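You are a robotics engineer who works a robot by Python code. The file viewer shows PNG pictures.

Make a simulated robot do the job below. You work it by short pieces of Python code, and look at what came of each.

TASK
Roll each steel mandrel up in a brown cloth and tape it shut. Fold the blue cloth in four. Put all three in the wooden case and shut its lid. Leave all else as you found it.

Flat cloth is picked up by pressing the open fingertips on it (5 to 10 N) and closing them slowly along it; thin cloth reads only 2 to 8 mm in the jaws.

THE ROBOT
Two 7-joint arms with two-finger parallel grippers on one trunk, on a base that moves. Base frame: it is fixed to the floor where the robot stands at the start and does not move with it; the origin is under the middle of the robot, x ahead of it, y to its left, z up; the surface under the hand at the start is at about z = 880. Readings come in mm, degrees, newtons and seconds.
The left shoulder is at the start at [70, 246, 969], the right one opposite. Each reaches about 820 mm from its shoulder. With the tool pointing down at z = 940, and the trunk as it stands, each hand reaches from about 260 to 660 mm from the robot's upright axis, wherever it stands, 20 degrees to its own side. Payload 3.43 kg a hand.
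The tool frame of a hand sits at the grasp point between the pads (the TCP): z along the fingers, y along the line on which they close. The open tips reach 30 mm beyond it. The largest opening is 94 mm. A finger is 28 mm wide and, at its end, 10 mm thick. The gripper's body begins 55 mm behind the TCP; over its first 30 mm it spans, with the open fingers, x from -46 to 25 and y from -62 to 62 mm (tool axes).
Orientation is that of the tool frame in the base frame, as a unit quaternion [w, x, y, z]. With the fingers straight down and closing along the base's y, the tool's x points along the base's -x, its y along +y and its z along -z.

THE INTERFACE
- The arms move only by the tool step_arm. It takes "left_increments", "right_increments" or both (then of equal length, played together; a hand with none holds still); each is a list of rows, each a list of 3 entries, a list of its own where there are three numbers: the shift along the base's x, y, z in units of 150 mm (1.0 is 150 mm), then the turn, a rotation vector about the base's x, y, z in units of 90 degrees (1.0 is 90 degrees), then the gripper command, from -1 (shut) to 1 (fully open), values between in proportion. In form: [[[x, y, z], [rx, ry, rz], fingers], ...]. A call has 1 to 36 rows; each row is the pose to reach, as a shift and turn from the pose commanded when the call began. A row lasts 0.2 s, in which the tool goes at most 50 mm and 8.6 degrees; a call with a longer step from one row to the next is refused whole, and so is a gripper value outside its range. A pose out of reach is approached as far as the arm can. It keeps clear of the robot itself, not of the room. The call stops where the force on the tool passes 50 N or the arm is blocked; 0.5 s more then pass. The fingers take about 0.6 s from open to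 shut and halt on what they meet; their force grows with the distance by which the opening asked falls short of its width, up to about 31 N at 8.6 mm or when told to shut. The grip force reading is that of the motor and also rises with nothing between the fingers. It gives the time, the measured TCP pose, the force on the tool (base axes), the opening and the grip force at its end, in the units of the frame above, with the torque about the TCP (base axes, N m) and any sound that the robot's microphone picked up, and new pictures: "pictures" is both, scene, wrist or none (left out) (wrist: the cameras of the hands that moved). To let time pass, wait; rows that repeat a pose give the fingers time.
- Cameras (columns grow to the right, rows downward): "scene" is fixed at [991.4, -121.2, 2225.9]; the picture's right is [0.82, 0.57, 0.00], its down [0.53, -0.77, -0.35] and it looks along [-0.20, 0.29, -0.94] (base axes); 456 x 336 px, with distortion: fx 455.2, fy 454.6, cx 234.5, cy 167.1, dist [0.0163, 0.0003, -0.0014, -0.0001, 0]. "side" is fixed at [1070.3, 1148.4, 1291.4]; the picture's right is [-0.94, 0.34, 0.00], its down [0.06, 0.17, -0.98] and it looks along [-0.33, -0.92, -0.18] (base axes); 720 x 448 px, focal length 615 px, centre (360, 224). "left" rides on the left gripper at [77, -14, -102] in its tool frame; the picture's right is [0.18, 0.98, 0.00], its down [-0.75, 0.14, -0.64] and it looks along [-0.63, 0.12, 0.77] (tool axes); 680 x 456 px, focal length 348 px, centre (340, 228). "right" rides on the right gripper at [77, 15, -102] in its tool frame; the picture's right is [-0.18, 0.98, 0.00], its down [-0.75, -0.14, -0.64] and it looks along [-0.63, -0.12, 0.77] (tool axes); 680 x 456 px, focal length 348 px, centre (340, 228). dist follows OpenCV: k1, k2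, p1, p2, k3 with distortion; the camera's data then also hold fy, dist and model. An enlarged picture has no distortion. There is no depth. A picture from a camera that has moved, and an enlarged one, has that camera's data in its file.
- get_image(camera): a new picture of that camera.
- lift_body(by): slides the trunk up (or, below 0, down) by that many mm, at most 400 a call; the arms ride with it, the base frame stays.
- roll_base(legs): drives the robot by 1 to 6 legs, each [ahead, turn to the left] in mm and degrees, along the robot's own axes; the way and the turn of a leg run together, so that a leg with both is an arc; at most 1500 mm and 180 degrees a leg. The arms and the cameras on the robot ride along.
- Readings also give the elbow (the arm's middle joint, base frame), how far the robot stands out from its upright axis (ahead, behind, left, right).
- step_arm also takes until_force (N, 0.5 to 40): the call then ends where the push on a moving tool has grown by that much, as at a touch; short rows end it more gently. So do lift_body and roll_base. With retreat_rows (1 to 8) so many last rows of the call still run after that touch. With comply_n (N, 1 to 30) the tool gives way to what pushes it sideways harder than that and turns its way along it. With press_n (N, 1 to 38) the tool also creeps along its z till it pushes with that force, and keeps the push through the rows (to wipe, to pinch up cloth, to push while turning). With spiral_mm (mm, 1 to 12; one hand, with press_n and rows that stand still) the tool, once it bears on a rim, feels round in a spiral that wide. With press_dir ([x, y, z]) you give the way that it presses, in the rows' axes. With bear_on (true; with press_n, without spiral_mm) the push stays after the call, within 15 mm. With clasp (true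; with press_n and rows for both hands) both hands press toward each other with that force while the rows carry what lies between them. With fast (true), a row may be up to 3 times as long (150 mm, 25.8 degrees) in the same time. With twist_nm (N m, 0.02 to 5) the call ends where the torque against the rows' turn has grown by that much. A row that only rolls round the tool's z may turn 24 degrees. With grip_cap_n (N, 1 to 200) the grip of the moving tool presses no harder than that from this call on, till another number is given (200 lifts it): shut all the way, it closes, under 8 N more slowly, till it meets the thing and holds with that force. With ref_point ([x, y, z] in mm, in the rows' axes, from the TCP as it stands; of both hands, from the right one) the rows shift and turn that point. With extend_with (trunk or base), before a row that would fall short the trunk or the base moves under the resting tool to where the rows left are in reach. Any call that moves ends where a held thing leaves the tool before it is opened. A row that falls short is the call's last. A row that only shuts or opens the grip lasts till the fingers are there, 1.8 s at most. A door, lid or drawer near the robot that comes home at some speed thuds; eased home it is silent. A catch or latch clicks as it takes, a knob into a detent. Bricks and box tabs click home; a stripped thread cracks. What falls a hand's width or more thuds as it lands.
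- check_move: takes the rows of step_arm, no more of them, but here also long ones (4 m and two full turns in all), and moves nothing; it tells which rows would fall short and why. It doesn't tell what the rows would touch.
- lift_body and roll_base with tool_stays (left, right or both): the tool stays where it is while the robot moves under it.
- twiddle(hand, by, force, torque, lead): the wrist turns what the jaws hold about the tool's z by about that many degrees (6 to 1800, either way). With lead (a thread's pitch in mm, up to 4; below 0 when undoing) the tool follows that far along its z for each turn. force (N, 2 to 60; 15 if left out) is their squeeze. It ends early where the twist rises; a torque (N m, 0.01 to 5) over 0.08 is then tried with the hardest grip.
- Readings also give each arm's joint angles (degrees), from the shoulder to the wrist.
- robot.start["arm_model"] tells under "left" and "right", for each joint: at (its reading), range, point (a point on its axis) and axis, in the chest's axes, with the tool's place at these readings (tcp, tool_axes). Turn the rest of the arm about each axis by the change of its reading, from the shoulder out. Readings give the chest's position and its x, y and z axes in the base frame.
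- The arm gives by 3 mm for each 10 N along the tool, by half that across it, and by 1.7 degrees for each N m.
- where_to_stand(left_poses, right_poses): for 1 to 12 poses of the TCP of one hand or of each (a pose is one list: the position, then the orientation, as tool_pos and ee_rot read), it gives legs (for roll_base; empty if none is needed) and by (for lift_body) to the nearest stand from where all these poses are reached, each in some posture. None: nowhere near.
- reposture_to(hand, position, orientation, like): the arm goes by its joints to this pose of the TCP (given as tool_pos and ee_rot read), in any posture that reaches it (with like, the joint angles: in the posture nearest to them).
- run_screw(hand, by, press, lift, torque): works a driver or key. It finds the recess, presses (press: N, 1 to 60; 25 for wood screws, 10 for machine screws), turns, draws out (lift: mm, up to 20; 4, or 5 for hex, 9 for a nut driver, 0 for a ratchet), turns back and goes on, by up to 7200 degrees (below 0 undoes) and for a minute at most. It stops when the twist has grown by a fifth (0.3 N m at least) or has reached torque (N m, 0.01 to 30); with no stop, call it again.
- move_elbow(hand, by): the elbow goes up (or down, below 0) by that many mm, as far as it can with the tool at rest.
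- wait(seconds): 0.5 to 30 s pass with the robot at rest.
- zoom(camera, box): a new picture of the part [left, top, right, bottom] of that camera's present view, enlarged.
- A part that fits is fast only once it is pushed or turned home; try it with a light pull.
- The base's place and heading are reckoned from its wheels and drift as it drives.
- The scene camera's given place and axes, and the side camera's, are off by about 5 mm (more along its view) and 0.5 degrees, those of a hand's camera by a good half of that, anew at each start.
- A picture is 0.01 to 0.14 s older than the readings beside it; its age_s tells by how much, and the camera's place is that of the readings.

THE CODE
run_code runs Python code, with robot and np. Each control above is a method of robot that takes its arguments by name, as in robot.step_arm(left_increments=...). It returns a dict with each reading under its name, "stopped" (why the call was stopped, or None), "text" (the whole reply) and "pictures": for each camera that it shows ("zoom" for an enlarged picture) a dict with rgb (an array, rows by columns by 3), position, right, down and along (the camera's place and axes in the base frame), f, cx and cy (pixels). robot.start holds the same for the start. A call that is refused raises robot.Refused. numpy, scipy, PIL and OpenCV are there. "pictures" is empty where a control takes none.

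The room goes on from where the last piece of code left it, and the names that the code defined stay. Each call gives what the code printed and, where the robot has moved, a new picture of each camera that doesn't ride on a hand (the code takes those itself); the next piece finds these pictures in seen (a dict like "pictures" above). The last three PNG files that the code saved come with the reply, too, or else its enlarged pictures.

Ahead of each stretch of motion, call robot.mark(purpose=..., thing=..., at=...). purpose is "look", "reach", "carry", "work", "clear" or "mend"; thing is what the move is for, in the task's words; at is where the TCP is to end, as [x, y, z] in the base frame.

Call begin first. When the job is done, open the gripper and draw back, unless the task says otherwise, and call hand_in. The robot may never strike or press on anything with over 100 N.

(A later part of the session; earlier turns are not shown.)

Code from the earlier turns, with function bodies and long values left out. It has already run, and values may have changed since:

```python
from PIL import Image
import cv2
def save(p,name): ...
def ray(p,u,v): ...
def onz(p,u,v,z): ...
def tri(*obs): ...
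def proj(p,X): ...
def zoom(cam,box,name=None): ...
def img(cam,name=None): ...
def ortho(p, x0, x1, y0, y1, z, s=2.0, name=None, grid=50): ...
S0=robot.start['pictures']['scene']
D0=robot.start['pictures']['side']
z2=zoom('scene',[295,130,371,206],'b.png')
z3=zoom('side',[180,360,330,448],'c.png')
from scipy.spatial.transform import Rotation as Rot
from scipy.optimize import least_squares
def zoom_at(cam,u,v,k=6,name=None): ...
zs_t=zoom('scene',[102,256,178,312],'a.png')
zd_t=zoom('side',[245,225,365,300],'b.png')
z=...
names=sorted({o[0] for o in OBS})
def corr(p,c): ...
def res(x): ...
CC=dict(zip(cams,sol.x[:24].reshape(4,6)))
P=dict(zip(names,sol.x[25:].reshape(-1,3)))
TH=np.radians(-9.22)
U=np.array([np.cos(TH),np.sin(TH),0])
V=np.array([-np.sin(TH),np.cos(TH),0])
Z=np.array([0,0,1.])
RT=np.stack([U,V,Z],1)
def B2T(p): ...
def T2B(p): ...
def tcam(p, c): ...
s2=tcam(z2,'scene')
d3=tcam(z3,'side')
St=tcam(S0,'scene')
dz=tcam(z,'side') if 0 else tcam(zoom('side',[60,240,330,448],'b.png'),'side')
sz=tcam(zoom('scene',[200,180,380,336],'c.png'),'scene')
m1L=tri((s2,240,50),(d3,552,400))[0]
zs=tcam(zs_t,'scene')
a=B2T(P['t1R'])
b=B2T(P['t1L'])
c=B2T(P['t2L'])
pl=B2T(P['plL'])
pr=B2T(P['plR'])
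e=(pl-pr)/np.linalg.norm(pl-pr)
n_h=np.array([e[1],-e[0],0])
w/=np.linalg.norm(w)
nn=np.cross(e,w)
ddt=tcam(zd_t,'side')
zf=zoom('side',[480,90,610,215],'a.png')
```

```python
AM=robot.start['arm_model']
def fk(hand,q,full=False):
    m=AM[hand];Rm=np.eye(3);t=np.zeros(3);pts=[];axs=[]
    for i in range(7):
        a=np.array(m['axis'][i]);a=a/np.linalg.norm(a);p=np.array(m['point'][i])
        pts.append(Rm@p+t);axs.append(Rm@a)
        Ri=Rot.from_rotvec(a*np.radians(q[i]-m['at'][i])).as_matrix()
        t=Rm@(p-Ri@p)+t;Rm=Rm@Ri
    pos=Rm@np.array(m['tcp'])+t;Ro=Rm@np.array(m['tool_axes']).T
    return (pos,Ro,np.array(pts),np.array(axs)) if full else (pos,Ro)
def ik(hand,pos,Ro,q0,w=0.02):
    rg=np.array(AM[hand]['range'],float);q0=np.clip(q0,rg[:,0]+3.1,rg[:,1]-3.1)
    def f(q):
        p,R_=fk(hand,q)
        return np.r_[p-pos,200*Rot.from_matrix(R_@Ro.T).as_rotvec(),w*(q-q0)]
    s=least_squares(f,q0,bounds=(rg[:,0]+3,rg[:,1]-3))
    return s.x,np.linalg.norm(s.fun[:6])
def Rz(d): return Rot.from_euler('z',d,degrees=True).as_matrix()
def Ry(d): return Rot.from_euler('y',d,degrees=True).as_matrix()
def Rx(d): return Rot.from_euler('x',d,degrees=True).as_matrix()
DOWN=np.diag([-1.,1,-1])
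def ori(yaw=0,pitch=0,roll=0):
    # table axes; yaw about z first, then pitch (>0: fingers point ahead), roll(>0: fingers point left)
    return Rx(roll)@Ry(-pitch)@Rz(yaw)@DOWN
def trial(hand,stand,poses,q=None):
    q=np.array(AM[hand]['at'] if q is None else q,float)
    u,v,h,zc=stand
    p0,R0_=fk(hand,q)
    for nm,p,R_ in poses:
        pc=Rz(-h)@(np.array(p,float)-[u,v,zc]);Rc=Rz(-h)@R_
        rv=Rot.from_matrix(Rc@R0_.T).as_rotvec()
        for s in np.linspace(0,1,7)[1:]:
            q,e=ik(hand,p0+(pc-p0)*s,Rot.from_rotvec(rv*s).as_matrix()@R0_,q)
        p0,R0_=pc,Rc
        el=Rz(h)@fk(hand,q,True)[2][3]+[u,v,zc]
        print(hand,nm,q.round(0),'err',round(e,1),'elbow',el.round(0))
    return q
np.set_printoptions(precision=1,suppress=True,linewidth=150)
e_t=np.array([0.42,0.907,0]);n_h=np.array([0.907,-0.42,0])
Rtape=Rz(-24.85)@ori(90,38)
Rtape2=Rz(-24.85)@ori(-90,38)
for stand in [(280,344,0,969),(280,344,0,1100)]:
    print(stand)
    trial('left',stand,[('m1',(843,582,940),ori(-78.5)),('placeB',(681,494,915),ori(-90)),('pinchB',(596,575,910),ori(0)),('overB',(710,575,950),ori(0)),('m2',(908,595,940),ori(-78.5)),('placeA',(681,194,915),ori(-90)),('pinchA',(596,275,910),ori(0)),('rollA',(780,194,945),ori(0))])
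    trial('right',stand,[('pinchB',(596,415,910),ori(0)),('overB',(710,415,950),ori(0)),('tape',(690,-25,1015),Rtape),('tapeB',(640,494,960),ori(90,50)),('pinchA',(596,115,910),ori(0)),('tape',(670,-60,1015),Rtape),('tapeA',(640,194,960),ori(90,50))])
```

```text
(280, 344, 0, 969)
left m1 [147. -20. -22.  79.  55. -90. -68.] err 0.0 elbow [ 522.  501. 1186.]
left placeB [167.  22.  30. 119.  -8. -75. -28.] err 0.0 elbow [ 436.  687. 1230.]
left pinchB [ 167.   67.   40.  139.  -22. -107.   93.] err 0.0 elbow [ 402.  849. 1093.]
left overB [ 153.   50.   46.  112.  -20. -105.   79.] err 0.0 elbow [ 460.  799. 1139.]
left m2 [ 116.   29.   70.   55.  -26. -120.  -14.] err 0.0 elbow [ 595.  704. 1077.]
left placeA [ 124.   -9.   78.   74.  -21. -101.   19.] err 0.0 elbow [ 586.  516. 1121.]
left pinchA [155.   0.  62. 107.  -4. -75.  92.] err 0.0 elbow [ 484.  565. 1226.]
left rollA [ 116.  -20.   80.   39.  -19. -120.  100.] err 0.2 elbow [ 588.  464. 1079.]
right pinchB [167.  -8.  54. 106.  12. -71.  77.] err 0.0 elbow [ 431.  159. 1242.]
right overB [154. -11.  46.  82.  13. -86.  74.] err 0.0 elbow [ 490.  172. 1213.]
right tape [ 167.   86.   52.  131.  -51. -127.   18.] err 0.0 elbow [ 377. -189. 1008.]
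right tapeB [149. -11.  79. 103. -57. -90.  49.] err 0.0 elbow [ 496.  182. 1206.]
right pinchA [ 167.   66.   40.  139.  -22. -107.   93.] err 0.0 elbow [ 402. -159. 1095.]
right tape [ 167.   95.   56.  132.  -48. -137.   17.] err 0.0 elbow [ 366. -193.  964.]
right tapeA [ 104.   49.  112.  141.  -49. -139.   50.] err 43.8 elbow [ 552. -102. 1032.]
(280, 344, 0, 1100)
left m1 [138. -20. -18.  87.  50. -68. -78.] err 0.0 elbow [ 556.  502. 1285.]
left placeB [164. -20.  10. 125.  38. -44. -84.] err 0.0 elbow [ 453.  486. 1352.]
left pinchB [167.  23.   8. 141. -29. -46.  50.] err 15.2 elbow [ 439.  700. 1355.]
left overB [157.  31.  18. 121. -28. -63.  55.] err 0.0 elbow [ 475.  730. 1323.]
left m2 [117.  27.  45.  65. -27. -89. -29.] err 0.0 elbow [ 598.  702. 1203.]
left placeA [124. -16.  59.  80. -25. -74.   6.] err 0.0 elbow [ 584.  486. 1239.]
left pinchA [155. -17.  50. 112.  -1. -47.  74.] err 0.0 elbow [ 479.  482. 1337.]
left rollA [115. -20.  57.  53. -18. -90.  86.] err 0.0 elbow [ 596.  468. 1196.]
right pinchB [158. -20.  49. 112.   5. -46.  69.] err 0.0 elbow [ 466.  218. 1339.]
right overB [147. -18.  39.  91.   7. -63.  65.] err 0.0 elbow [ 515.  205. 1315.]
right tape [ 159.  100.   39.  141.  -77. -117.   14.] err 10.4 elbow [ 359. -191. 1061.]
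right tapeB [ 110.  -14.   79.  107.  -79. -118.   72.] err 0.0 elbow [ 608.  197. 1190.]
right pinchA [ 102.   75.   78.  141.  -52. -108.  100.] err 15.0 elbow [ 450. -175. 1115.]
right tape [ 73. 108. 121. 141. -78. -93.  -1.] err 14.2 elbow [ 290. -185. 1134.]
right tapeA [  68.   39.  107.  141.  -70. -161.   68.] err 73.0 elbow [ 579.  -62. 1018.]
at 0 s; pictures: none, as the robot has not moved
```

```python
for stand in [(215,344,0,1000),(215,344,0,1080)]:
    print(stand)
    trial('left',stand,[('m1',(843,582,940),ori(-78.5)),('placeB',(681,494,915),ori(-90)),('pinchB',(596,575,910),ori(0)),('overB',(710,575,950),ori(0)),('rollB',(790,494,945),ori(0)),('m2',(905,595,940),ori(-78.5,12)),('placeA',(681,194,915),ori(-90)),('pinchA',(596,275,910),ori(0)),('overA',(710,275,950),ori(0)),('pressA',(760,210,945),ori(0))])
    trial('right',stand,[('pinchB',(596,415,910),ori(0)),('overB',(710,415,950),ori(0)),('tape',(690,-25,1015),Rtape),('tapeB',(690,494,960),ori(90,50)),('pinchA',(596,115,910),ori(0)),('rollA',(790,194,945),ori(0)),('tape',(670,-60,1015),Rtape),('tapeA',(690,194,960),ori(90,50))])
    trial('right',stand,[('overB',(710,415,950),ori(0)),('tape',(690,-25,1015),Rtape2),('tapeB',(690,494,960),ori(-90,50)),('pinchA',(596,115,910),ori(0)),('tape',(670,-60,1015),Rtape2),('tapeA',(690,194,960),ori(-90,50))])
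```

```text
(215, 344, 0, 1000)
left m1 [130. -19. -31.  59.  65. -97. -64.] err 0.0 elbow [ 516.  513. 1159.]
left placeB [166. -20.   4. 107.  41. -69. -74.] err 0.0 elbow [ 381.  489. 1256.]
left pinchB [167.  46.  25. 128. -28. -83.  70.] err 0.0 elbow [ 358.  791. 1198.]
left overB [151.  35.  33. 100. -18. -90.  61.] err 0.0 elbow [ 426.  742. 1204.]
left rollB [135.  17.  40.  75. -11. -93.  60.] err 0.0 elbow [ 500.  656. 1185.]
left m2 [116.  23.  57.  48. -33. -95. -31.] err 0.0 elbow [ 541.  679. 1107.]
left placeA [123. -15.  66.  60. -16. -97.   4.] err 0.0 elbow [ 520.  487. 1137.]
left pinchA [154.  -8.  50.  98.   2. -70.  77.] err 0.0 elbow [ 427.  526. 1246.]
left overA [140. -12.  44.  69.   6. -89.  74.] err 0.0 elbow [ 479.  511. 1202.]
left pressA [ 106.  -20.   89.   33.  -35. -122.   96.] err 5.8 elbow [ 536.  463. 1073.]
right pinchB [166. -20.  41.  98.  25. -68.  60.] err 0.0 elbow [ 373.  215. 1252.]
right overB [147. -20.  33.  69.  22. -87.  64.] err 0.0 elbow [ 452.  212. 1209.]
right tape [ 167.   75.   38.  124.  -66. -104.    8.] err 0.0 elbow [ 328. -178. 1084.]
right tapeB [138. -12.  68.  91. -69. -81.  37.] err 0.0 elbow [ 478.  186. 1199.]
right pinchA [164.  50.  29. 128. -29. -87.  74.] err 0.0 elbow [ 365. -115. 1182.]
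right rollA [133.  19.  44.  75. -14. -95.  63.] err 0.0 elbow [ 504.   23. 1176.]
right tape [ 167.   87.   43.  125.  -66. -114.    6.] err 0.0 elbow [ 314. -190. 1030.]
right tapeA [146.  49.  53. 137. -90. -77.  23.] err 0.0 elbow [ 416. -106. 1162.]
right overB [147. -20.  33.  69.  22. -87.  64.] err 0.0 elbow [ 452.  212. 1209.]
right tape [167.  79.  38. 119. -65. -98. 169.] err 43.9 elbow [ 324. -182. 1068.]
right tapeB [166. -20.  47.  95. -28. -39. 169.] err 54.8 elbow [ 367.  217. 1253.]
right pinchA [160.  53.  33. 128. -31. -90.  78.] err 0.0 elbow [ 371. -125. 1167.]
right tape [ 64.  98. 144. 126. -69. -99. 169.] err 31.0 elbow [ 274. -191. 1032.]
right tapeA [167.  35.  31. 128. -69. -46. 169.] err 48.9 elbow [ 365.  -54. 1235.]
(215, 344, 0, 1080)
left m1 [125. -19. -28.  64.  60. -84. -70.] err 0.0 elbow [ 527.  509. 1219.]
left placeB [156. -20.   5. 110.  37. -54. -79.] err 0.0 elbow [ 420.  489. 1317.]
left pinchB [167. -20.  -3. 132.  44. -47. -12.] err 0.0 elbow [ 375.  493. 1339.]
left overB [154. -18. -10. 105.  43. -63.  -0.] err 0.0 elbow [ 433.  503. 1315.]
left rollB [140. -20.  -6.  80.  42. -72.  18.] err 0.0 elbow [ 483.  494. 1270.]
left m2 [124.   0.  -0.  54.  19. -67. -61.] err 0.0 elbow [ 542.  592. 1216.]
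left placeA [122. -20.  53.  64. -14. -81.  -4.] err 0.0 elbow [ 517.  469. 1207.]
left pinchA [154. -20.  42. 101.   9. -54.  64.] err 0.0 elbow [ 423.  474. 1308.]
left overA [140. -19.  34.  75.  11. -74.  62.] err 0.0 elbow [ 476.  479. 1269.]
left pressA [ 104.  -20.   71.   37.  -30. -106.   87.] err 0.1 elbow [ 541.  465. 1137.]
right pinchB [153. -20.  42. 101.   9. -55.  64.] err 0.0 elbow [ 423.  215. 1308.]
right overB [140. -20.  34.  74.  11. -74.  63.] err 0.0 elbow [ 476.  211. 1268.]
right tape [167.  81.  27. 130. -81. -97.  10.] err 0.0 elbow [ 324. -186. 1132.]
right tapeB [129. -15.  64.  93. -80. -81.  46.] err 0.0 elbow [ 506.  200. 1240.]
right pinchA [150.  54.  30. 132. -47. -78.  78.] err 0.0 elbow [ 400. -127. 1226.]
right rollA [124.  23.  48.  80. -27. -86.  64.] err 0.0 elbow [ 524.    7. 1218.]
right tape [ 155.   96.   43.  132.  -81. -108.    4.] err 0.0 elbow [ 300. -192. 1063.]
right tapeA [ 132.   49.   50.  139. -108.  -79.   33.] err 0.0 elbow [ 452. -104. 1206.]
right overB [140. -20.  33.  74.  12. -74.  62.] err 0.0 elbow [ 475.  212. 1268.]
right tape [ 50.  97. 144. 130. -81. -86. 169.] err 41.6 elbow [ 288. -192. 1109.]
right tapeB [138. -20.  59.  93.  66.  70.   5.] err 0.0 elbow [ 474.  221. 1264.]
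right pinchA [ 153.   49.   26.  132.   94.   73. -146.] err 0.0 elbow [ 398. -113. 1246.]
right tape [167.  98.  32. 132.  27. 110. -67.] err 0.0 elbow [ 304. -191. 1052.]
right tapeA [134.  48.  49. 139.  28.  78. -10.] err 0.0 elbow [ 451. -101. 1212.]
at 0 s; pictures: none, as the robot has not moved
```

```python
LAST=dict(robot.start)
def upd(r,show=True):
    global LAST
    LAST={**LAST,**r}
    if show: status(r)
    return r
def qR(q): return Rot.from_quat([q[1],q[2],q[3],q[0]]).as_matrix()
def Rq(R_):
    q=Rot.from_matrix(R_).as_quat();return [q[3],q[0],q[1],q[2]]
WR=RT.copy(); Wt=np.zeros(3)     # table -> reckoned base frame
def T2B(p): return WR@np.array(p,float)+Wt
def B2T(p): return WR.T@(np.array(p,float)-Wt)
def pose(h): return B2T(LAST[h+'_tool_pos']),WR.T@qR(LAST[h+'_ee_rot'])
def status(r):
    print('t',r.get('clock'),'stopped:',r.get('stopped'))
    for h in('left','right'):
        p,R_=pose(h)
        print(' ',h,p.round(1),'z',R_[:,2].round(2).tolist(),'y',R_[:,1].round(2).tolist(),'F',(WR.T@np.array(LAST[h+'_ft_force'])).round(1),'w',LAST[h+'_width'],'g',LAST[h+'_grasp_force'],'q',np.round(LAST[h+'_joint angles']).astype(int).tolist())
    for k in r:
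        if k not in robot.start and k not in('pictures',): print('  ',k,r[k])
def simlegs(legs,s):
    x,y,h=s;h=np.radians(h)
    for d,a in legs:
        a=np.radians(a)
        if abs(a)<1e-6: x+=d*np.cos(h);y+=d*np.sin(h)
        else: x+=d/a*(np.sin(h+a)-np.sin(h));y-=d/a*(np.cos(h+a)-np.cos(h))
        h+=a
    return np.array([x,y,np.degrees(h)])
s0=LAST['robot x, y, heading'];goal=T2B([228,344,0])
f=lambda x: simlegs([[100,x[0]],[x[1],0],[100,-9.22-s0[2]-x[0]]],s0)[:2]-goal[:2]
x=least_squares(f,[60,250]).x
legs=[[100,float(x[0])],[float(x[1]),0],[100,float(-9.22-s0[2]-x[0])]];print(legs)
robot.mark(purpose='reach',thing='steel mandrel',at=T2B([843,582,940]).tolist())
r=upd(robot.roll_base(legs=legs));print(r['text'])
r=upd(robot.lift_body(by=70))
```

```text
[[100, 61.423937227033306], [240.49674235722276, 0], [100, -70.6439372270333]]
t 7.9 stopped: None
  left [ 728.4  656.7 1188.5] z [0.0, -0.0, -1.0] y [0.03, 1.0, -0.0] F [-0.   0.9 -0.5] w 94.1 g 0.1 q [158, -7, -34, 52, 79, -147, 36]
  right [ 781.9  151.6 1162. ] z [0.0, -0.0, -1.0] y [0.03, 1.0, -0.0] F [0.  0.6 0.1] w 94.1 g 0.0 q [142, -3, 18, 26, 58, -157, 80]
clock: 7.9
left_tool_pos: [824.2, 531.5, 1188.5]
left_ee_rot: [0.0, 0.097, 0.995, -0.001]
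left_ft_force: [0.1, 0.9, -0.5]
left_ft_torque: [-0.11, 0.0, -0.01]
left_width: 94.1
left_grasp_force: 0.1
left_joint angles: [157.6, -7.2, -34.2, 51.5, 78.7, -146.6, 36.3]
left_elbow: [529.0, 481.0, 1227.0]
right_tool_pos: [796.1, 24.4, 1162.0]
right_ee_rot: [0.001, 0.096, 0.995, -0.001]
right_ft_force: [0.1, 0.6, 0.1]
right_ft_torque: [-0.1, 0.02, 0.01]
right_width: 94.1
right_grasp_force: 0.0
right_joint angles: [141.8, -2.8, 18.4, 26.1, 57.5, -157.1, 79.5]
right_elbow: [509.1, 27.0, 1178.0]
trunk travel left (down, up): [-549.0, 291.0]
robot x, y, heading: [283.4, 295.3, -11.1]
stands out: [600.0, 270.0, 400.0, 310.0]
chest position: [286.0, 297.9, 968.7]
chest axes: [[0.9813, -0.1925, -0.0002], [0.1925, 0.9813, 0.0002], [0.0002, -0.0003, 1.0]]
t 9.3 stopped: None
  left [ 728.9  657.3 1257.8] z [0.0, -0.0, -1.0] y [0.03, 1.0, -0.0] F [-0.1  0.5 -0.2] w 94.1 g 0.0 q [158, -7, -34, 52, 78, -146, 36]
  right [ 782.4  152.6 1231.6] z [0.0, -0.0, -1.0] y [0.03, 1.0, -0.0] F [ 0.5  0.9 -0.2] w 94.1 g 0.0 q [142, -3, 19, 26, 57, -157, 80]
at 9 s; pictures: scene, side
```

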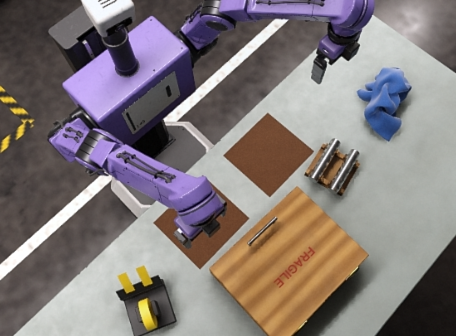

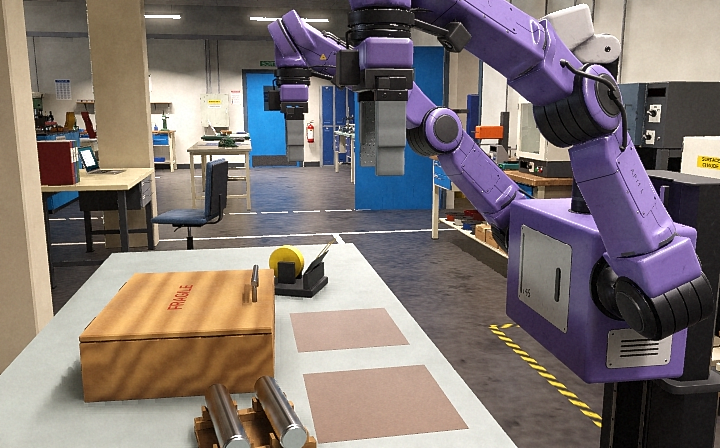

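```python
def tcam(p,c,fix=True):
    if c in('scene','side'):
        q=corr(p,CC[c])
        for k in('position','right','down','along'): q[k]=RT.T@q[k]
        return q
    q=dict(p);q['position']=B2T(p['position'])
    for k in('right','down','along'): q[k]=WR.T@p[k]
    return q
PT={n:RT.T@P[n] for n in P}
L1=img('left');R1=img('right')
def overlay(p,c,pts,name):
    q=tcam(p,c);im=p['rgb'].copy()
    for n,X in pts.items():
        if (np.array(X)-q['position'])@q['along']<=0: continue
        u,v=proj(q,X)
        if abs(u)<3000 and abs(v)<3000: cv2.circle(im,(int(u),int(v)),2,(255,0,0),-1);cv2.putText(im,n,(int(u)+3,int(v)),0,.35,(255,0,0),1)
    Image.fromarray(im).save(name)
PT.update(m1L=np.array([828.6,653.8,922]),m1R=np.array([857.9,510.9,921.5]),m2L=np.array([893.6,666.1,922]),m2R=np.array([922.5,524,921.5]))
overlay(L1,'left',PT,'a.png');overlay(R1,'right',PT,'b.png')
```

```text
at 9 s; pictures: a.png, b.png
```

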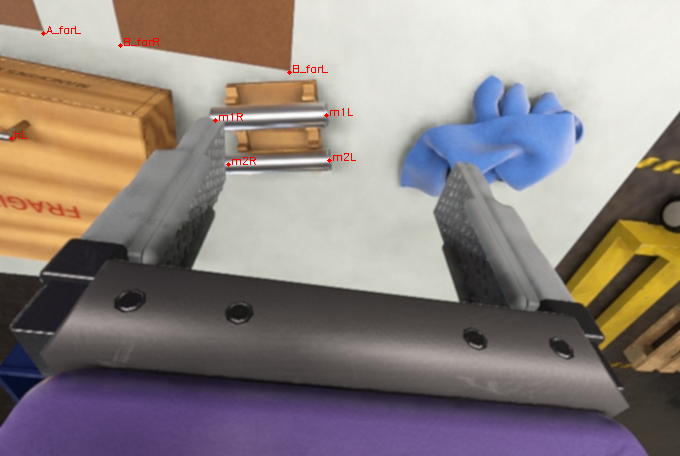

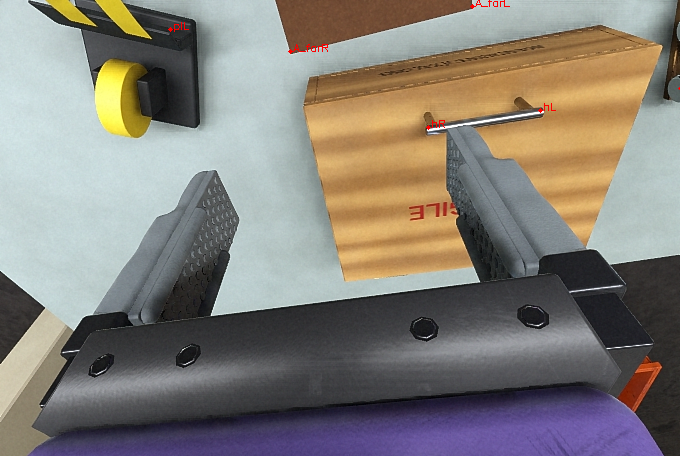

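```python
def corner(cam,base,X,c=None):
    u,v=proj(tcam(base,cam),X)
    z=zoom_at(cam,u,v);q=proj(tcam(z,cam),X)
    g=cv2.GaussianBlur(z['rgb'][...,1].astype('f4'),(0,0),1.5)
    q2=np.array([[q]],'f4')-.5
    for win in(40,22): q2=cv2.cornerSubPix(g,q2,(win,win),(3,3),(3,50,.01))
    q2=q2.ravel()+.5
    im=cv2.copyMakeBorder(z['rgb'],50,50,50,50,0)
    t=cv2.resize(im[int(q2[1])+10:int(q2[1])+90,int(q2[0])+10:int(q2[0])+90],(160,160));cv2.circle(t,(80,80),2,(0,0,255),-1)
    return z,q2,t
O2=[];tiles=[]
for cam,b,ns in(('left',L1,['A_farL','B_farR','B_farL']),('right',R1,['A_farR','A_farL'])):
    for n in ns:
        z,q,t=corner(cam,b,PT[n]);O2.append((n,cam,z,*q));tiles.append(t)
        print(n,cam,onz(tcam(z,cam),*q,881)-PT[n])
Image.fromarray(np.hstack(tiles)).save('a.png')
zl_m=zoom('left',[190,60,360,190],'b.png')
zl_b=zoom('left',[385,60,600,210],'c.png')
POSE0={h:(np.array(robot.start[h+'_tool_pos']),qR(robot.start[h+'_ee_rot'])) for h in('left','right')}
POSE1={h:(np.array(LAST[h+'_tool_pos']),qR(LAST[h+'_ee_rot'])) for h in('left','right')}
```

```text
A_farL left [-1.9  1.6  0.1]
B_farR left [-1.8  1.6  0.1]
B_farL left [-1.9  1.2  0.1]
A_farR right [ 3.4 -0.8  0. ]
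A_farL right [ 2.3 -0.6  0.1]
at 9 s; pictures: a.png, b.png, c.png
```

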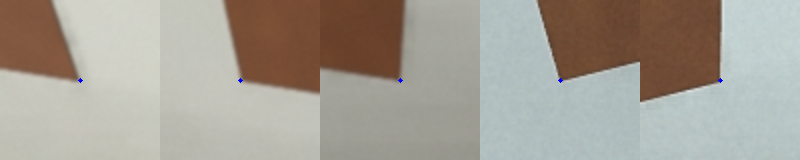

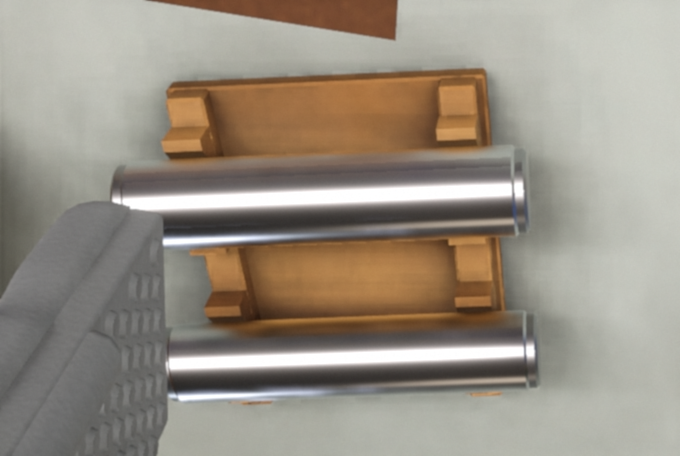

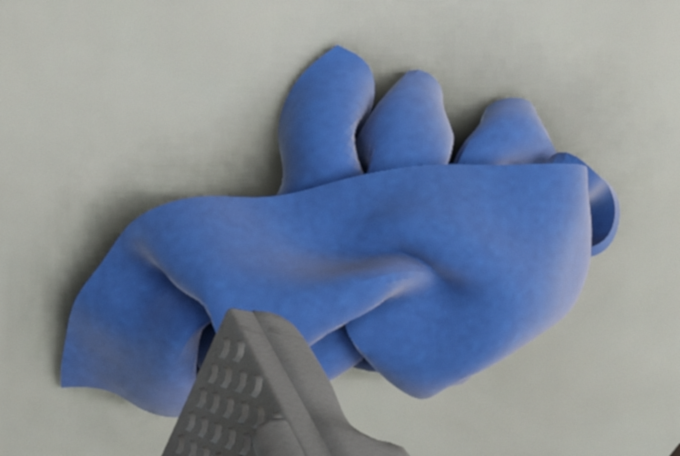

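```python
from scipy.interpolate import PchipInterpolator
HC={h:(POSE0[h][1].T@CC[h][:3],POSE0[h][1].T@CC[h][3:]) for h in('left','right')}   # mount corrections, tool axes
def tcam(p,c):
    if c in('scene','side'):
        q=corr(p,CC[c])
        for k in('position','right','down','along'): q[k]=RT.T@q[k]
        return q
    s=1 if c=='left' else -1
    Mt=np.array([[.18*s,.98,0],[-.75,.14*s,-.64],[-.63,.12*s,.77]]).T
    Rtool=np.stack([p['right'],p['down'],p['along']],1)@np.linalg.inv(Mt)
    q=corr(p,np.r_[Rtool@HC[c][0],Rtool@HC[c][1]]);q['position']=B2T(q['position'])
    for k in('right','down','along'): q[k]=WR.T@q[k]
    return q
for n,c,z,u,v in O2: print(n,c,onz(tcam(z,c),u,v,881)-PT[n])
q=tcam(zl_m,'left')
for uv in [(111,208),(530,191),(540,350),(300,155),(300,242),(300,317),(300,398)]: print(uv,onz(q,*uv,922))
GRIP={'left':94.,'right':94.}
def gcmd(w): return float(np.clip(2*w/94-1,-1,1))
def plan(h,wps,start=None):
    # wps: (pos,R,width,nrows); returns per-row absolute poses, smooth through the waypoints
    p0,R0_=pose(h) if start is None else start[:2]
    w0=GRIP[h] if start is None else start[2]
    T=[0];X=[np.r_[p0,0,0,0,w0]];Rl=R0_
    for p,R_,w,n in wps:
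        p=X[-1][:3] if p is None else p;R_=Rl if R_ is None else R_;w=X[-1][6] if w is None else w;Rl=R_
        T.append(T[-1]+n);X.append(np.r_[p,Rot.from_matrix(R_@R0_.T).as_rotvec(),w])
    X=np.array(X)
    f=PchipInterpolator([-1]+T+[T[-1]+1],np.vstack([X[0],X,X[-1]]))
    g=PchipInterpolator(T,X) if len(T)>2 else None
    out=[]
    for t in range(1,T[-1]+1):
        x=f(t);out.append((x[:3],Rot.from_rotvec(x[3:6]).as_matrix()@R0_,x[6]))
    return out
def torows(h,ps,off=None):
    p0,R0_=pose(h)
    if off is not None: p0=p0+off
    return [[(WR@(np.array(p)-p0)/150).tolist(),(WR@Rot.from_matrix(R_@R0_.T).as_rotvec(degrees=True)/90).tolist(),gcmd(w)] for p,R_,w in ps]
def steps(h,ps):
    l=[pose(h)+(0,)]+list(ps)
    return round(max(np.linalg.norm(np.array(a[0])-b[0]) for a,b in zip(l,l[1:])),1),round(max(Rot.from_matrix(a[1]@b[1].T).magnitude()*57.3 for a,b in zip(l,l[1:])),1)
def mkargs(left,right,offs={}):
    a={};n=max(len(x) for x in(left,right) if x is not None)
    for h,ps in(('left',left),('right',right)):
        if ps is not None:
            ps=list(ps)+[ps[-1]]*(n-len(ps));a[h+'_increments']=torows(h,ps,offs.get(h))
    return a
def chk(left=None,right=None):
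    for h,ps in(('left',left),('right',right)):
        if ps is not None: print(h,len(ps),'rows, max step',steps(h,ps))
    print(robot.check_move(**mkargs(left,right))['text'])
def go(left=None,right=None,offs={},show=True,**k):
    r=robot.step_arm(**mkargs(left,right,offs),**k)
    for h,ps in(('left',left),('right',right)):
        if ps is not None: GRIP[h]=ps[-1][2]
    return upd(r,show)
def mark(purpose,thing,p): robot.mark(purpose=purpose,thing=thing,at=[float(x) for x in T2B(p)])
A=lambda *x: np.array(x,float)
m1=(PT['m1L']+PT['m1R'])/2;m2=(PT['m2L']+PT['m2R'])/2
Rm=ori(-78.4)
pl=plan('left',[(m1+[-6,3,110],Rm,50,15),(m1+[0,0,19],Rm,50,6)])
chk(pl)
for sep in(64,56):
  chk([(A(596,494.6+76,1000),ori(0),36),(A(596,494.6+76,911),ori(0),36),(A(596,494.6+sep,911),ori(0),0),(A(650,494.6+sep,980),ori(0,-10),0),(A(710,494.6+sep,945),ori(0,-25),0)],[(A(596,494.6-76,1000),ori(0),36),(A(596,494.6-76,911),ori(0),36),(A(596,494.6-sep,911),ori(0),0),(A(650,494.6-sep,980),ori(0,-10),0),(A(710,494.6-sep,945),ori(0,-25),0)])
```

```text
A_farL left [0.1 1.2 0.1]
B_farR left [-0.   1.2  0.1]
B_farL left [-0.2  1.   0.1]
A_farR right [ 1.1 -0.1  0. ]
A_farL right [ 0.4 -0.2  0.1]
(111, 208) [859.3 503.8 922. ]
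(530, 191) [829. 657. 922.]
(540, 350) [893.5 669.7 922. ]
(300, 155) [828.5 573.1 922. ]
(300, 242) [862.  573.5 922. ]
(300, 317) [893.5 573.9 922. ]
(300, 398) [930.8 574.4 922. ]
left 21 rows, max step (np.float64(23.3), 7.6)
every row is in reach
left 5 rows, max step (np.float64(302.7), 15.0)
right 5 rows, max step (np.float64(398.9), 15.0)
every row is in reach
left 5 rows, max step (np.float64(302.7), 15.0)
right 5 rows, max step (np.float64(398.9), 15.0)
every row is in reach
at 9 s; pictures: scene, side
```

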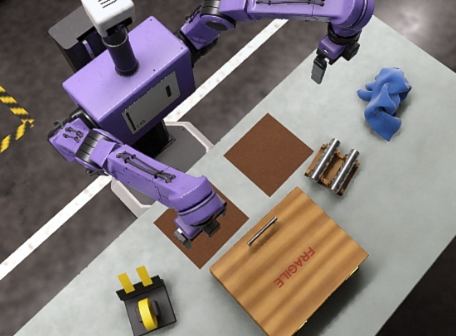

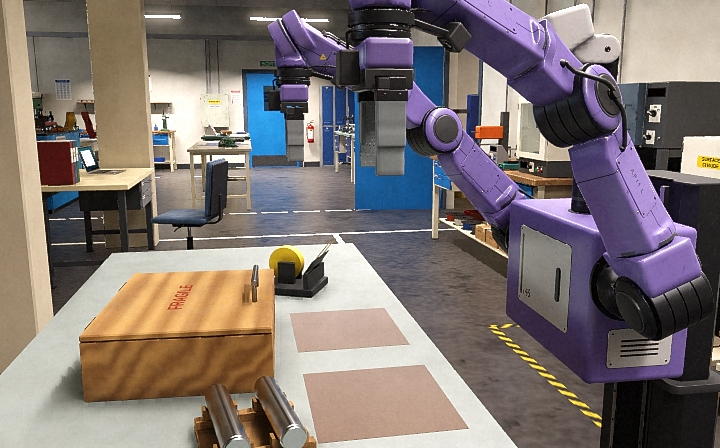

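```python
m1=A(843.5,582.3,922);m2=A(908.2,595.2,922)
mark('reach','steel mandrel',m1+[0,0,19])
pl=plan('left',[(m1+[-5,3,110],Rm,50,13),(m1+[0,0,19],Rm,50,6)])
print(steps('left',pl))
if steps('left',pl)[1]>8.5: pl=plan('left',[(m1+[-5,3,110],Rm,50,15),(m1+[0,0,19],Rm,50,6)])
go(pl)
Lg=img('left','a.png')
zoom('side',[150,330,350,448],'b.png');
```

```text
(np.float64(27.1), 8.8)
t 14.0 stopped: None
  left [842.9 582.2 941.6] z [-0.0, 0.0, -1.0] y [0.98, 0.2, -0.0] F [-0.3  0.7  0.1] w 50.2 g 0.2 q [137, -11, -16, 72, 43, -81, -66]
  right [ 781.9  152.2 1232.2] z [0.0, -0.0, -1.0] y [0.03, 1.0, -0.0] F [ 0.2 -0.1 -0.4] w 94.1 g 0.1 q [142, -3, 19, 27, 57, -156, 79]
   left joints allow a turn about the tool's z of [160.0, -80.0]
at 14 s; pictures: scene, side, a.png, b.png
```

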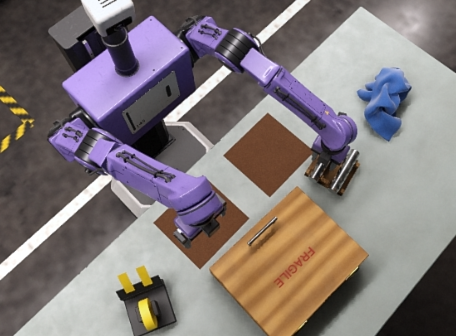

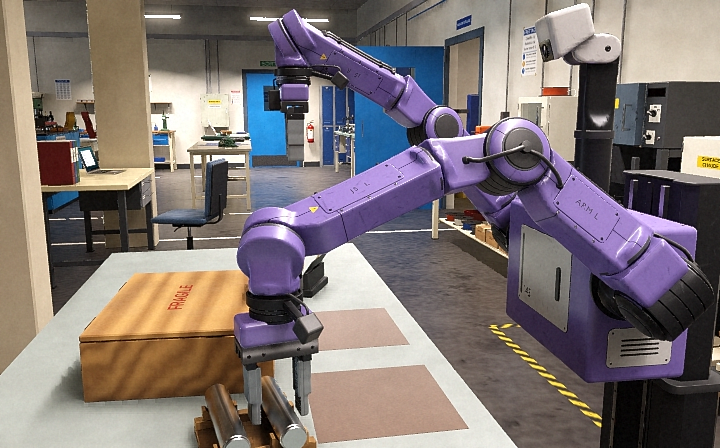

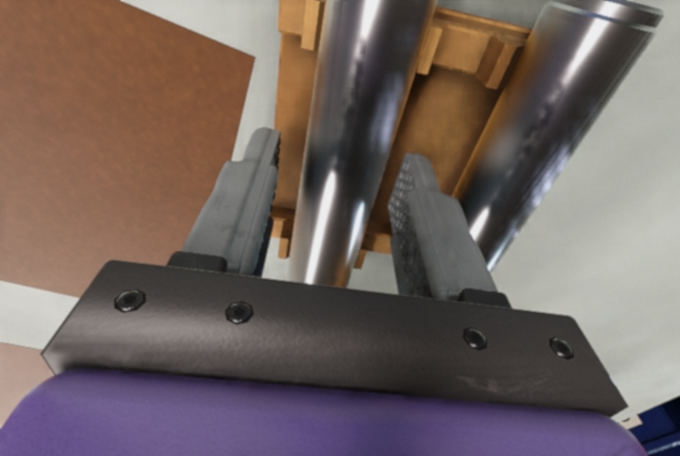

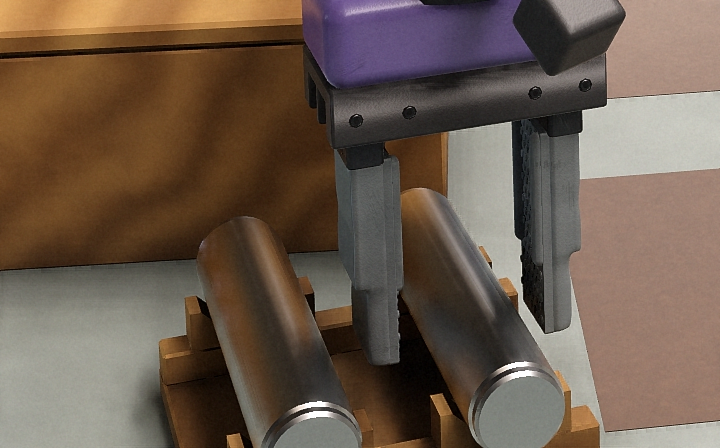

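```python
p,R_=pose('left')
go([(p,R_,0)],show=True)
tgt=A(682,494.6,897+19.6)
mark('carry','steel mandrel',tgt)
pl=plan('left',[(p+[-2,0,38],R_,0,4),(A(770,565,990),ori(-83),0,4),(tgt+[3,3,35],ori(-90),0,5),(tgt+[0,0,9],ori(-90),0,3)])
print(steps('left',pl))
go(pl);print(WR.T@np.array(LAST['left_ft_torque'])*1000)
Lg=img('left','a.png')
zd=zoom('side',[280,320,480,448],'b.png');zs=zoom('scene',[215,100,325,200],'c.png')
```

```text
t 14.9 stopped: None
  left [843.3 582.2 941.5] z [-0.0, 0.0, -1.0] y [0.98, 0.2, -0.0] F [-0.2  0.4  0.5] w 32.0 g 31.6 q [137, -11, -16, 72, 43, -81, -66]
  right [ 781.9  152.1 1232.2] z [0.0, -0.0, -1.0] y [0.03, 1.0, -0.0] F [ 0.5 -0.1 -0.3] w 94.1 g 0.1 q [142, -3, 19, 27, 57, -156, 79]
   left_mean force [-0.04, 0.65, 0.34]
   right_mean force [0.32, -0.09, -0.33]
   left joints allow a turn about the tool's z of [160.0, -80.0]
(np.float64(28.9), 1.8)
t 18.9 stopped: None
  left [682.  494.7 925.6] z [0.0, -0.0, -1.0] y [1.0, -0.0, 0.0] F [-0.5  0.5 -9.5] w 32.0 g 31.3 q [166, -8, 9, 115, 23, -58, -67]
  right [ 783.   152.4 1231.7] z [0.0, -0.0, -1.0] y [0.03, 1.0, -0.0] F [ 0.3  0.8 -0.4] w 94.1 g 0.0 q [142, -3, 19, 26, 57, -156, 79]
   left joints allow a turn about the tool's z of [220.0, -40.0]
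[-117.1  -89.9   30. ]
at 19 s; pictures: scene, side, a.png, b.png, c.png
```

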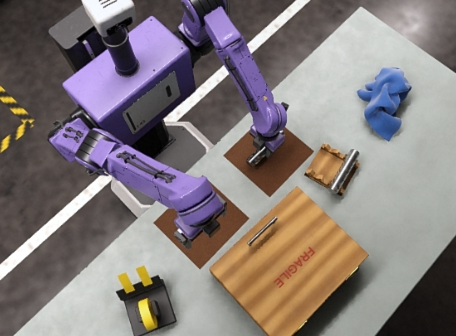

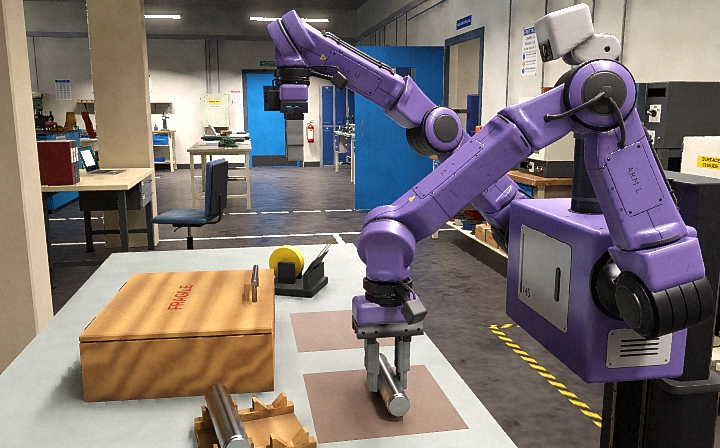

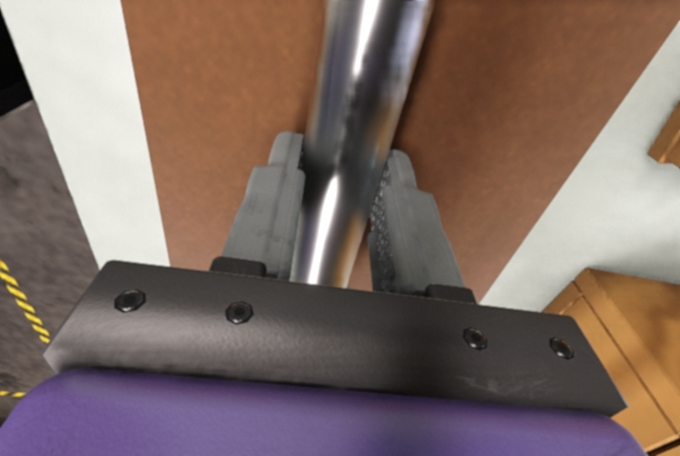

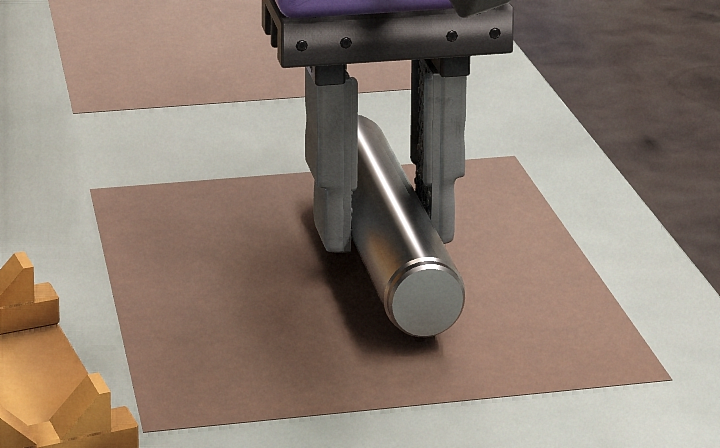

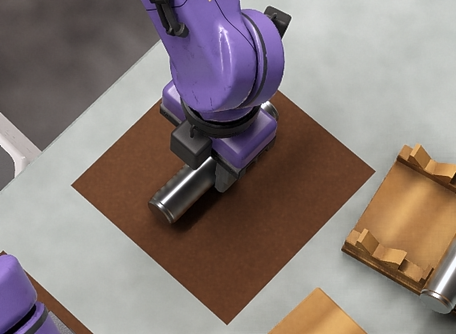

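```python
p,R_=pose('left')
t=A(684,494.6,912)
pl=[(p+(t-p)*s,ori(-90),0) for s in np.linspace(0,1,7)[1:]]
go(pl,until_force=6)
```

```text
t 20.8 stopped: stopped in row 6 (left hand): the force on the tool changed by as much as was asked; the commanded pose now lies on the row's line, as far along as the tool got
  left [683.3 493.8 917.1] z [0.0, -0.0, -1.0] y [1.0, 0.01, 0.0] F [-0.4  0.  -6.7] w 32.0 g 31.3 q [165, -8, 9, 115, 23, -57, -67]
  right [ 782.6  152.3 1231.6] z [0.0, -0.0, -1.0] y [0.03, 1.0, -0.0] F [ 0.4  0.4 -0.3] w 94.1 g 0.2 q [142, -3, 19, 26, 57, -156, 79]
   left joints allow a turn about the tool's z of [220.0, -40.0]
   stopped in row 6 (left hand) the force on the tool changed by as much as was asked; the commanded pose now lies on the row's line, as far along as the tool got
at 21 s; pictures: scene, side
```

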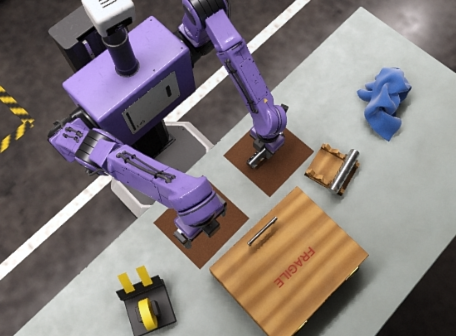

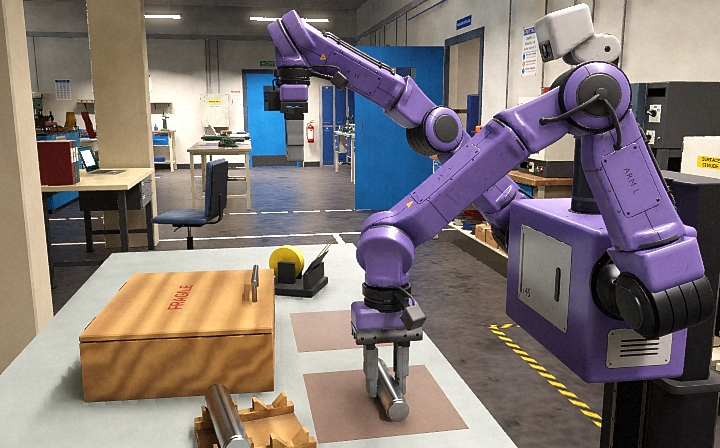

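```python
p,R_=pose('left')
mark('clear','steel mandrel',p)
go([(p+[0,0,-1.8],R_,0),(p+[0,0,-1.8],R_,36),(p+[0,0,-1.8],R_,44)])
Lg=img('left','a.png')
zd=zoom('side',[300,340,480,448],'b.png')
```

```text
t 21.7 stopped: None
  left [682.8 493.9 915. ] z [0.0, 0.0, -1.0] y [1.0, 0.01, 0.0] F [ 0.4  0.8 -0.2] w 43.6 g 0.0 q [164, -8, 9, 115, 22, -56, -67]
  right [ 782.3  152.1 1231.9] z [0.0, -0.0, -1.0] y [0.03, 1.0, -0.0] F [ 0.6  0.7 -0.5] w 94.1 g 0.0 q [142, -3, 19, 26, 57, -156, 79]
   left_mean force [0.39, 0.66, -0.02]
   right_mean force [0.56, 0.38, -0.51]
   left joints allow a turn about the tool's z of [220.0, -40.0]
at 22 s; pictures: scene, side, a.png, b.png
```

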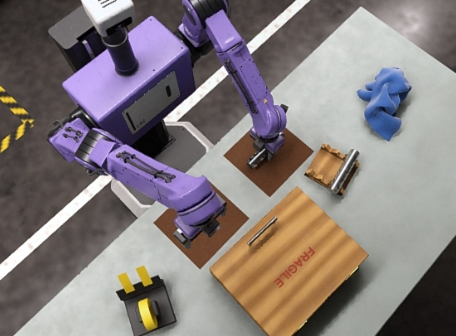

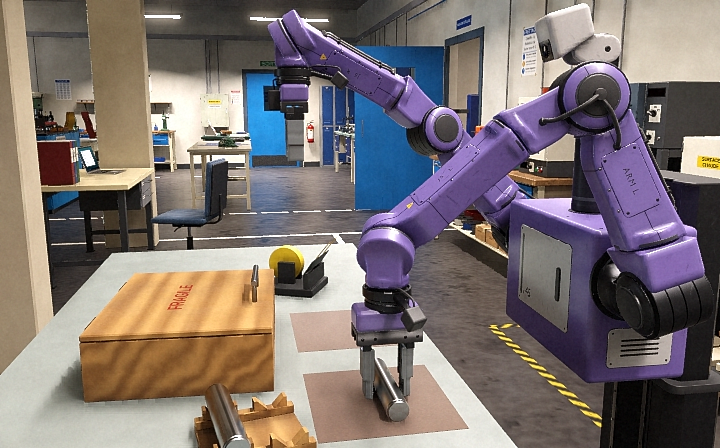

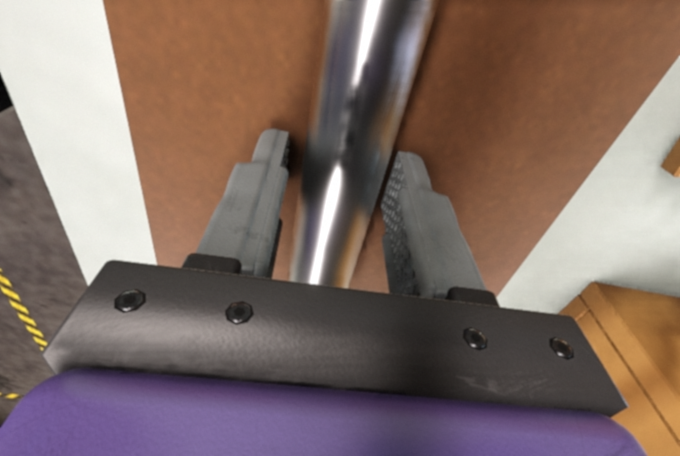

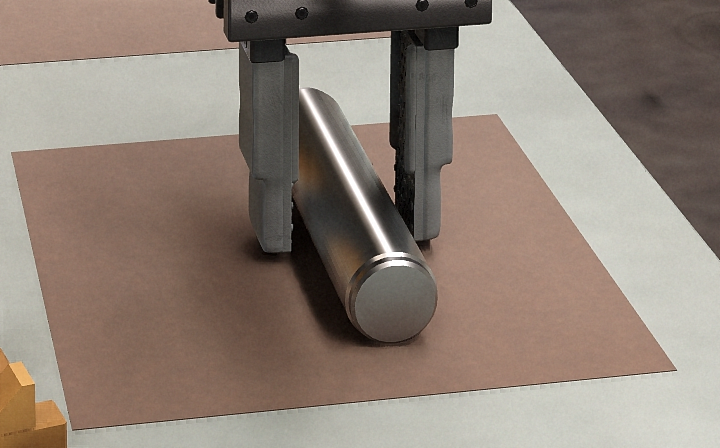

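```python
vc=494.6
pL=A(598,vc+76,914.5);pR=A(598,vc-76,914.5)
p,R_=pose('left')
l=plan('left',[(p+[0,0,42],R_,44,3),(A(625,vc+60,965),ori(-35),38,9),(pL+[0,0,20],ori(0),36,6),(pL,ori(0),36,3)])
r=plan('right',[(A(660,330,1060),ori(0),50,11),(pR+[0,-4,26],ori(0),36,7),(pR,ori(0),36,3)])
chk(l,r)
mark('reach','brown cloth',pL)
go(l,r)
Lg=img('left','a.png');Rg=img('right','b.png')
zd=zoom('side',[300,320,500,448],'c.png')
```

```text
left 21 rows, max step (np.float64(19.8), 8.0)
right 21 rows, max step (np.float64(33.3), 0.2)
every row is in reach
t 27.0 stopped: None
  left [597.4 570.8 914.8] z [0.01, 0.0, -1.0] y [0.01, 1.0, 0.0] F [0.1 0.4 0. ] w 37.6 g 0.1 q [162, 60, 28, 136, -39, -89, 82]
  right [597.5 419.  914.8] z [0.0, -0.0, -1.0] y [-0.0, 1.0, -0.0] F [0.7 0.1 0.2] w 35.0 g 0.1 q [149, -10, 54, 100, -6, -65, 82]
   left joints allow a turn about the tool's z of [270.0, -100.0]
   right joints allow a turn about the tool's z of [40.0, -330.0]
at 27 s; pictures: scene, side, a.png, b.png, c.png
```

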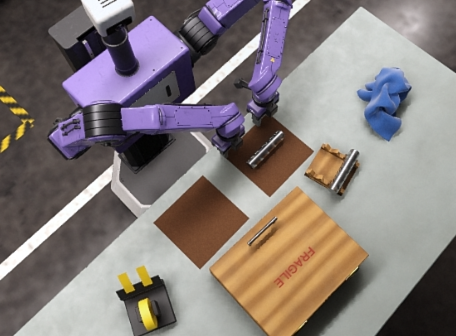

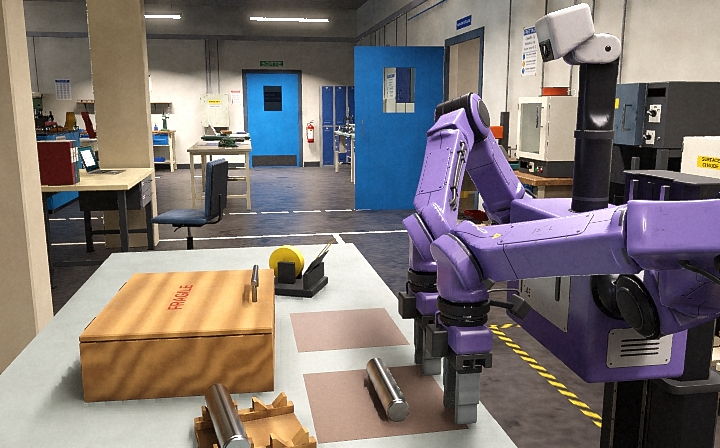

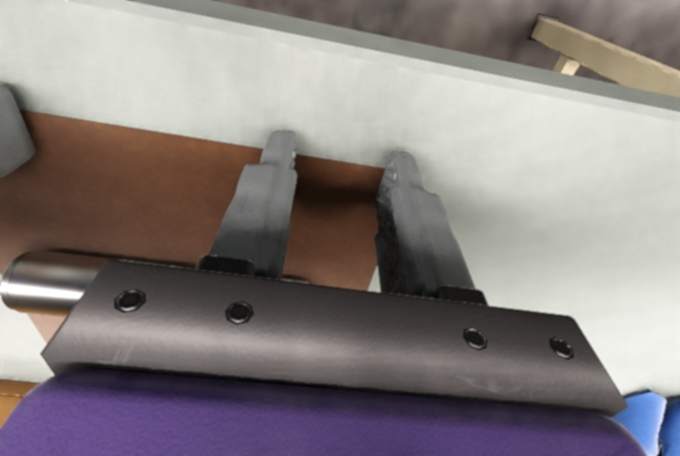

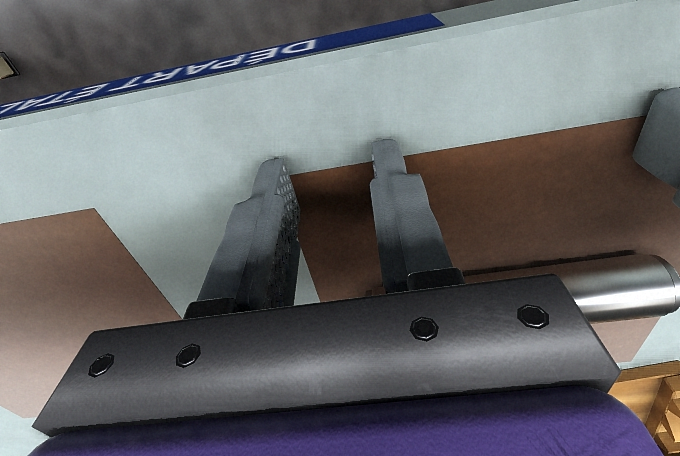

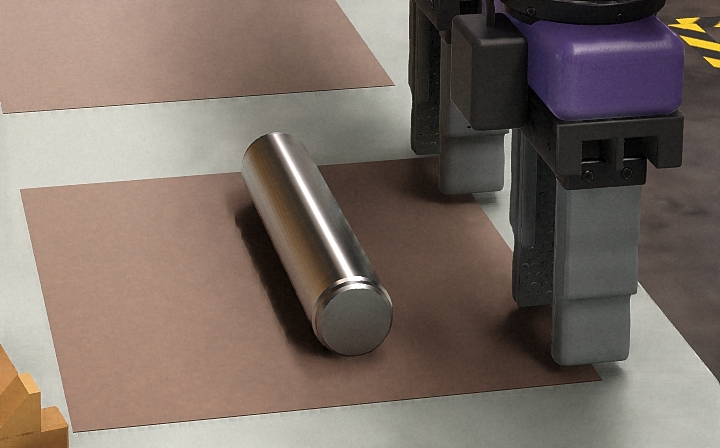

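```python
mark('work','brown cloth',A(598,vc+60,911))
def pinch_rows(h,d,w0,nstill=6,n=9,keep=1.0):
    p,R_=pose(h);w=GRIP[h]
    out=[(p,R_,w)]*nstill
    for i in range(1,n+1):
        wi=w*(1-i/n);out.append((p+d*keep*(w-max(wi,3))/2,R_,wi))
    return out+[out[-1]]*2
l=pinch_rows('left',A(0,-1,0),36);r=pinch_rows('right',A(0,1,0),36)
go(l,r,press_n=7)
Lg=img('left','a.png');Rg=img('right','b.png')
zd=zoom('side',[300,320,500,448],'c.png')
```

```text
t 35.4 stopped: None
  left [598.  554.8 911. ] z [0.0, 0.0, -1.0] y [0.01, 1.0, 0.0] F [0.1 1.7 7.1] w 2.0 g 7.8 q [159, 56, 30, 136, -39, -85, 82]
  right [597.3 435.  910.9] z [0.0, 0.0, -1.0] y [-0.0, 1.0, 0.0] F [ 1.1 -0.2  6.7] w 1.7 g 31.0 q [148, -13, 54, 97, -5, -66, 82]
   left_mean force [0.38, 1.79, 7.03]
   right_mean force [1.11, -0.54, 7.23]
   left joints allow a turn about the tool's z of [270.0, -100.0]
   right joints allow a turn about the tool's z of [10.0, -330.0]
at 35 s; pictures: scene, side, a.png, b.png, c.png
```

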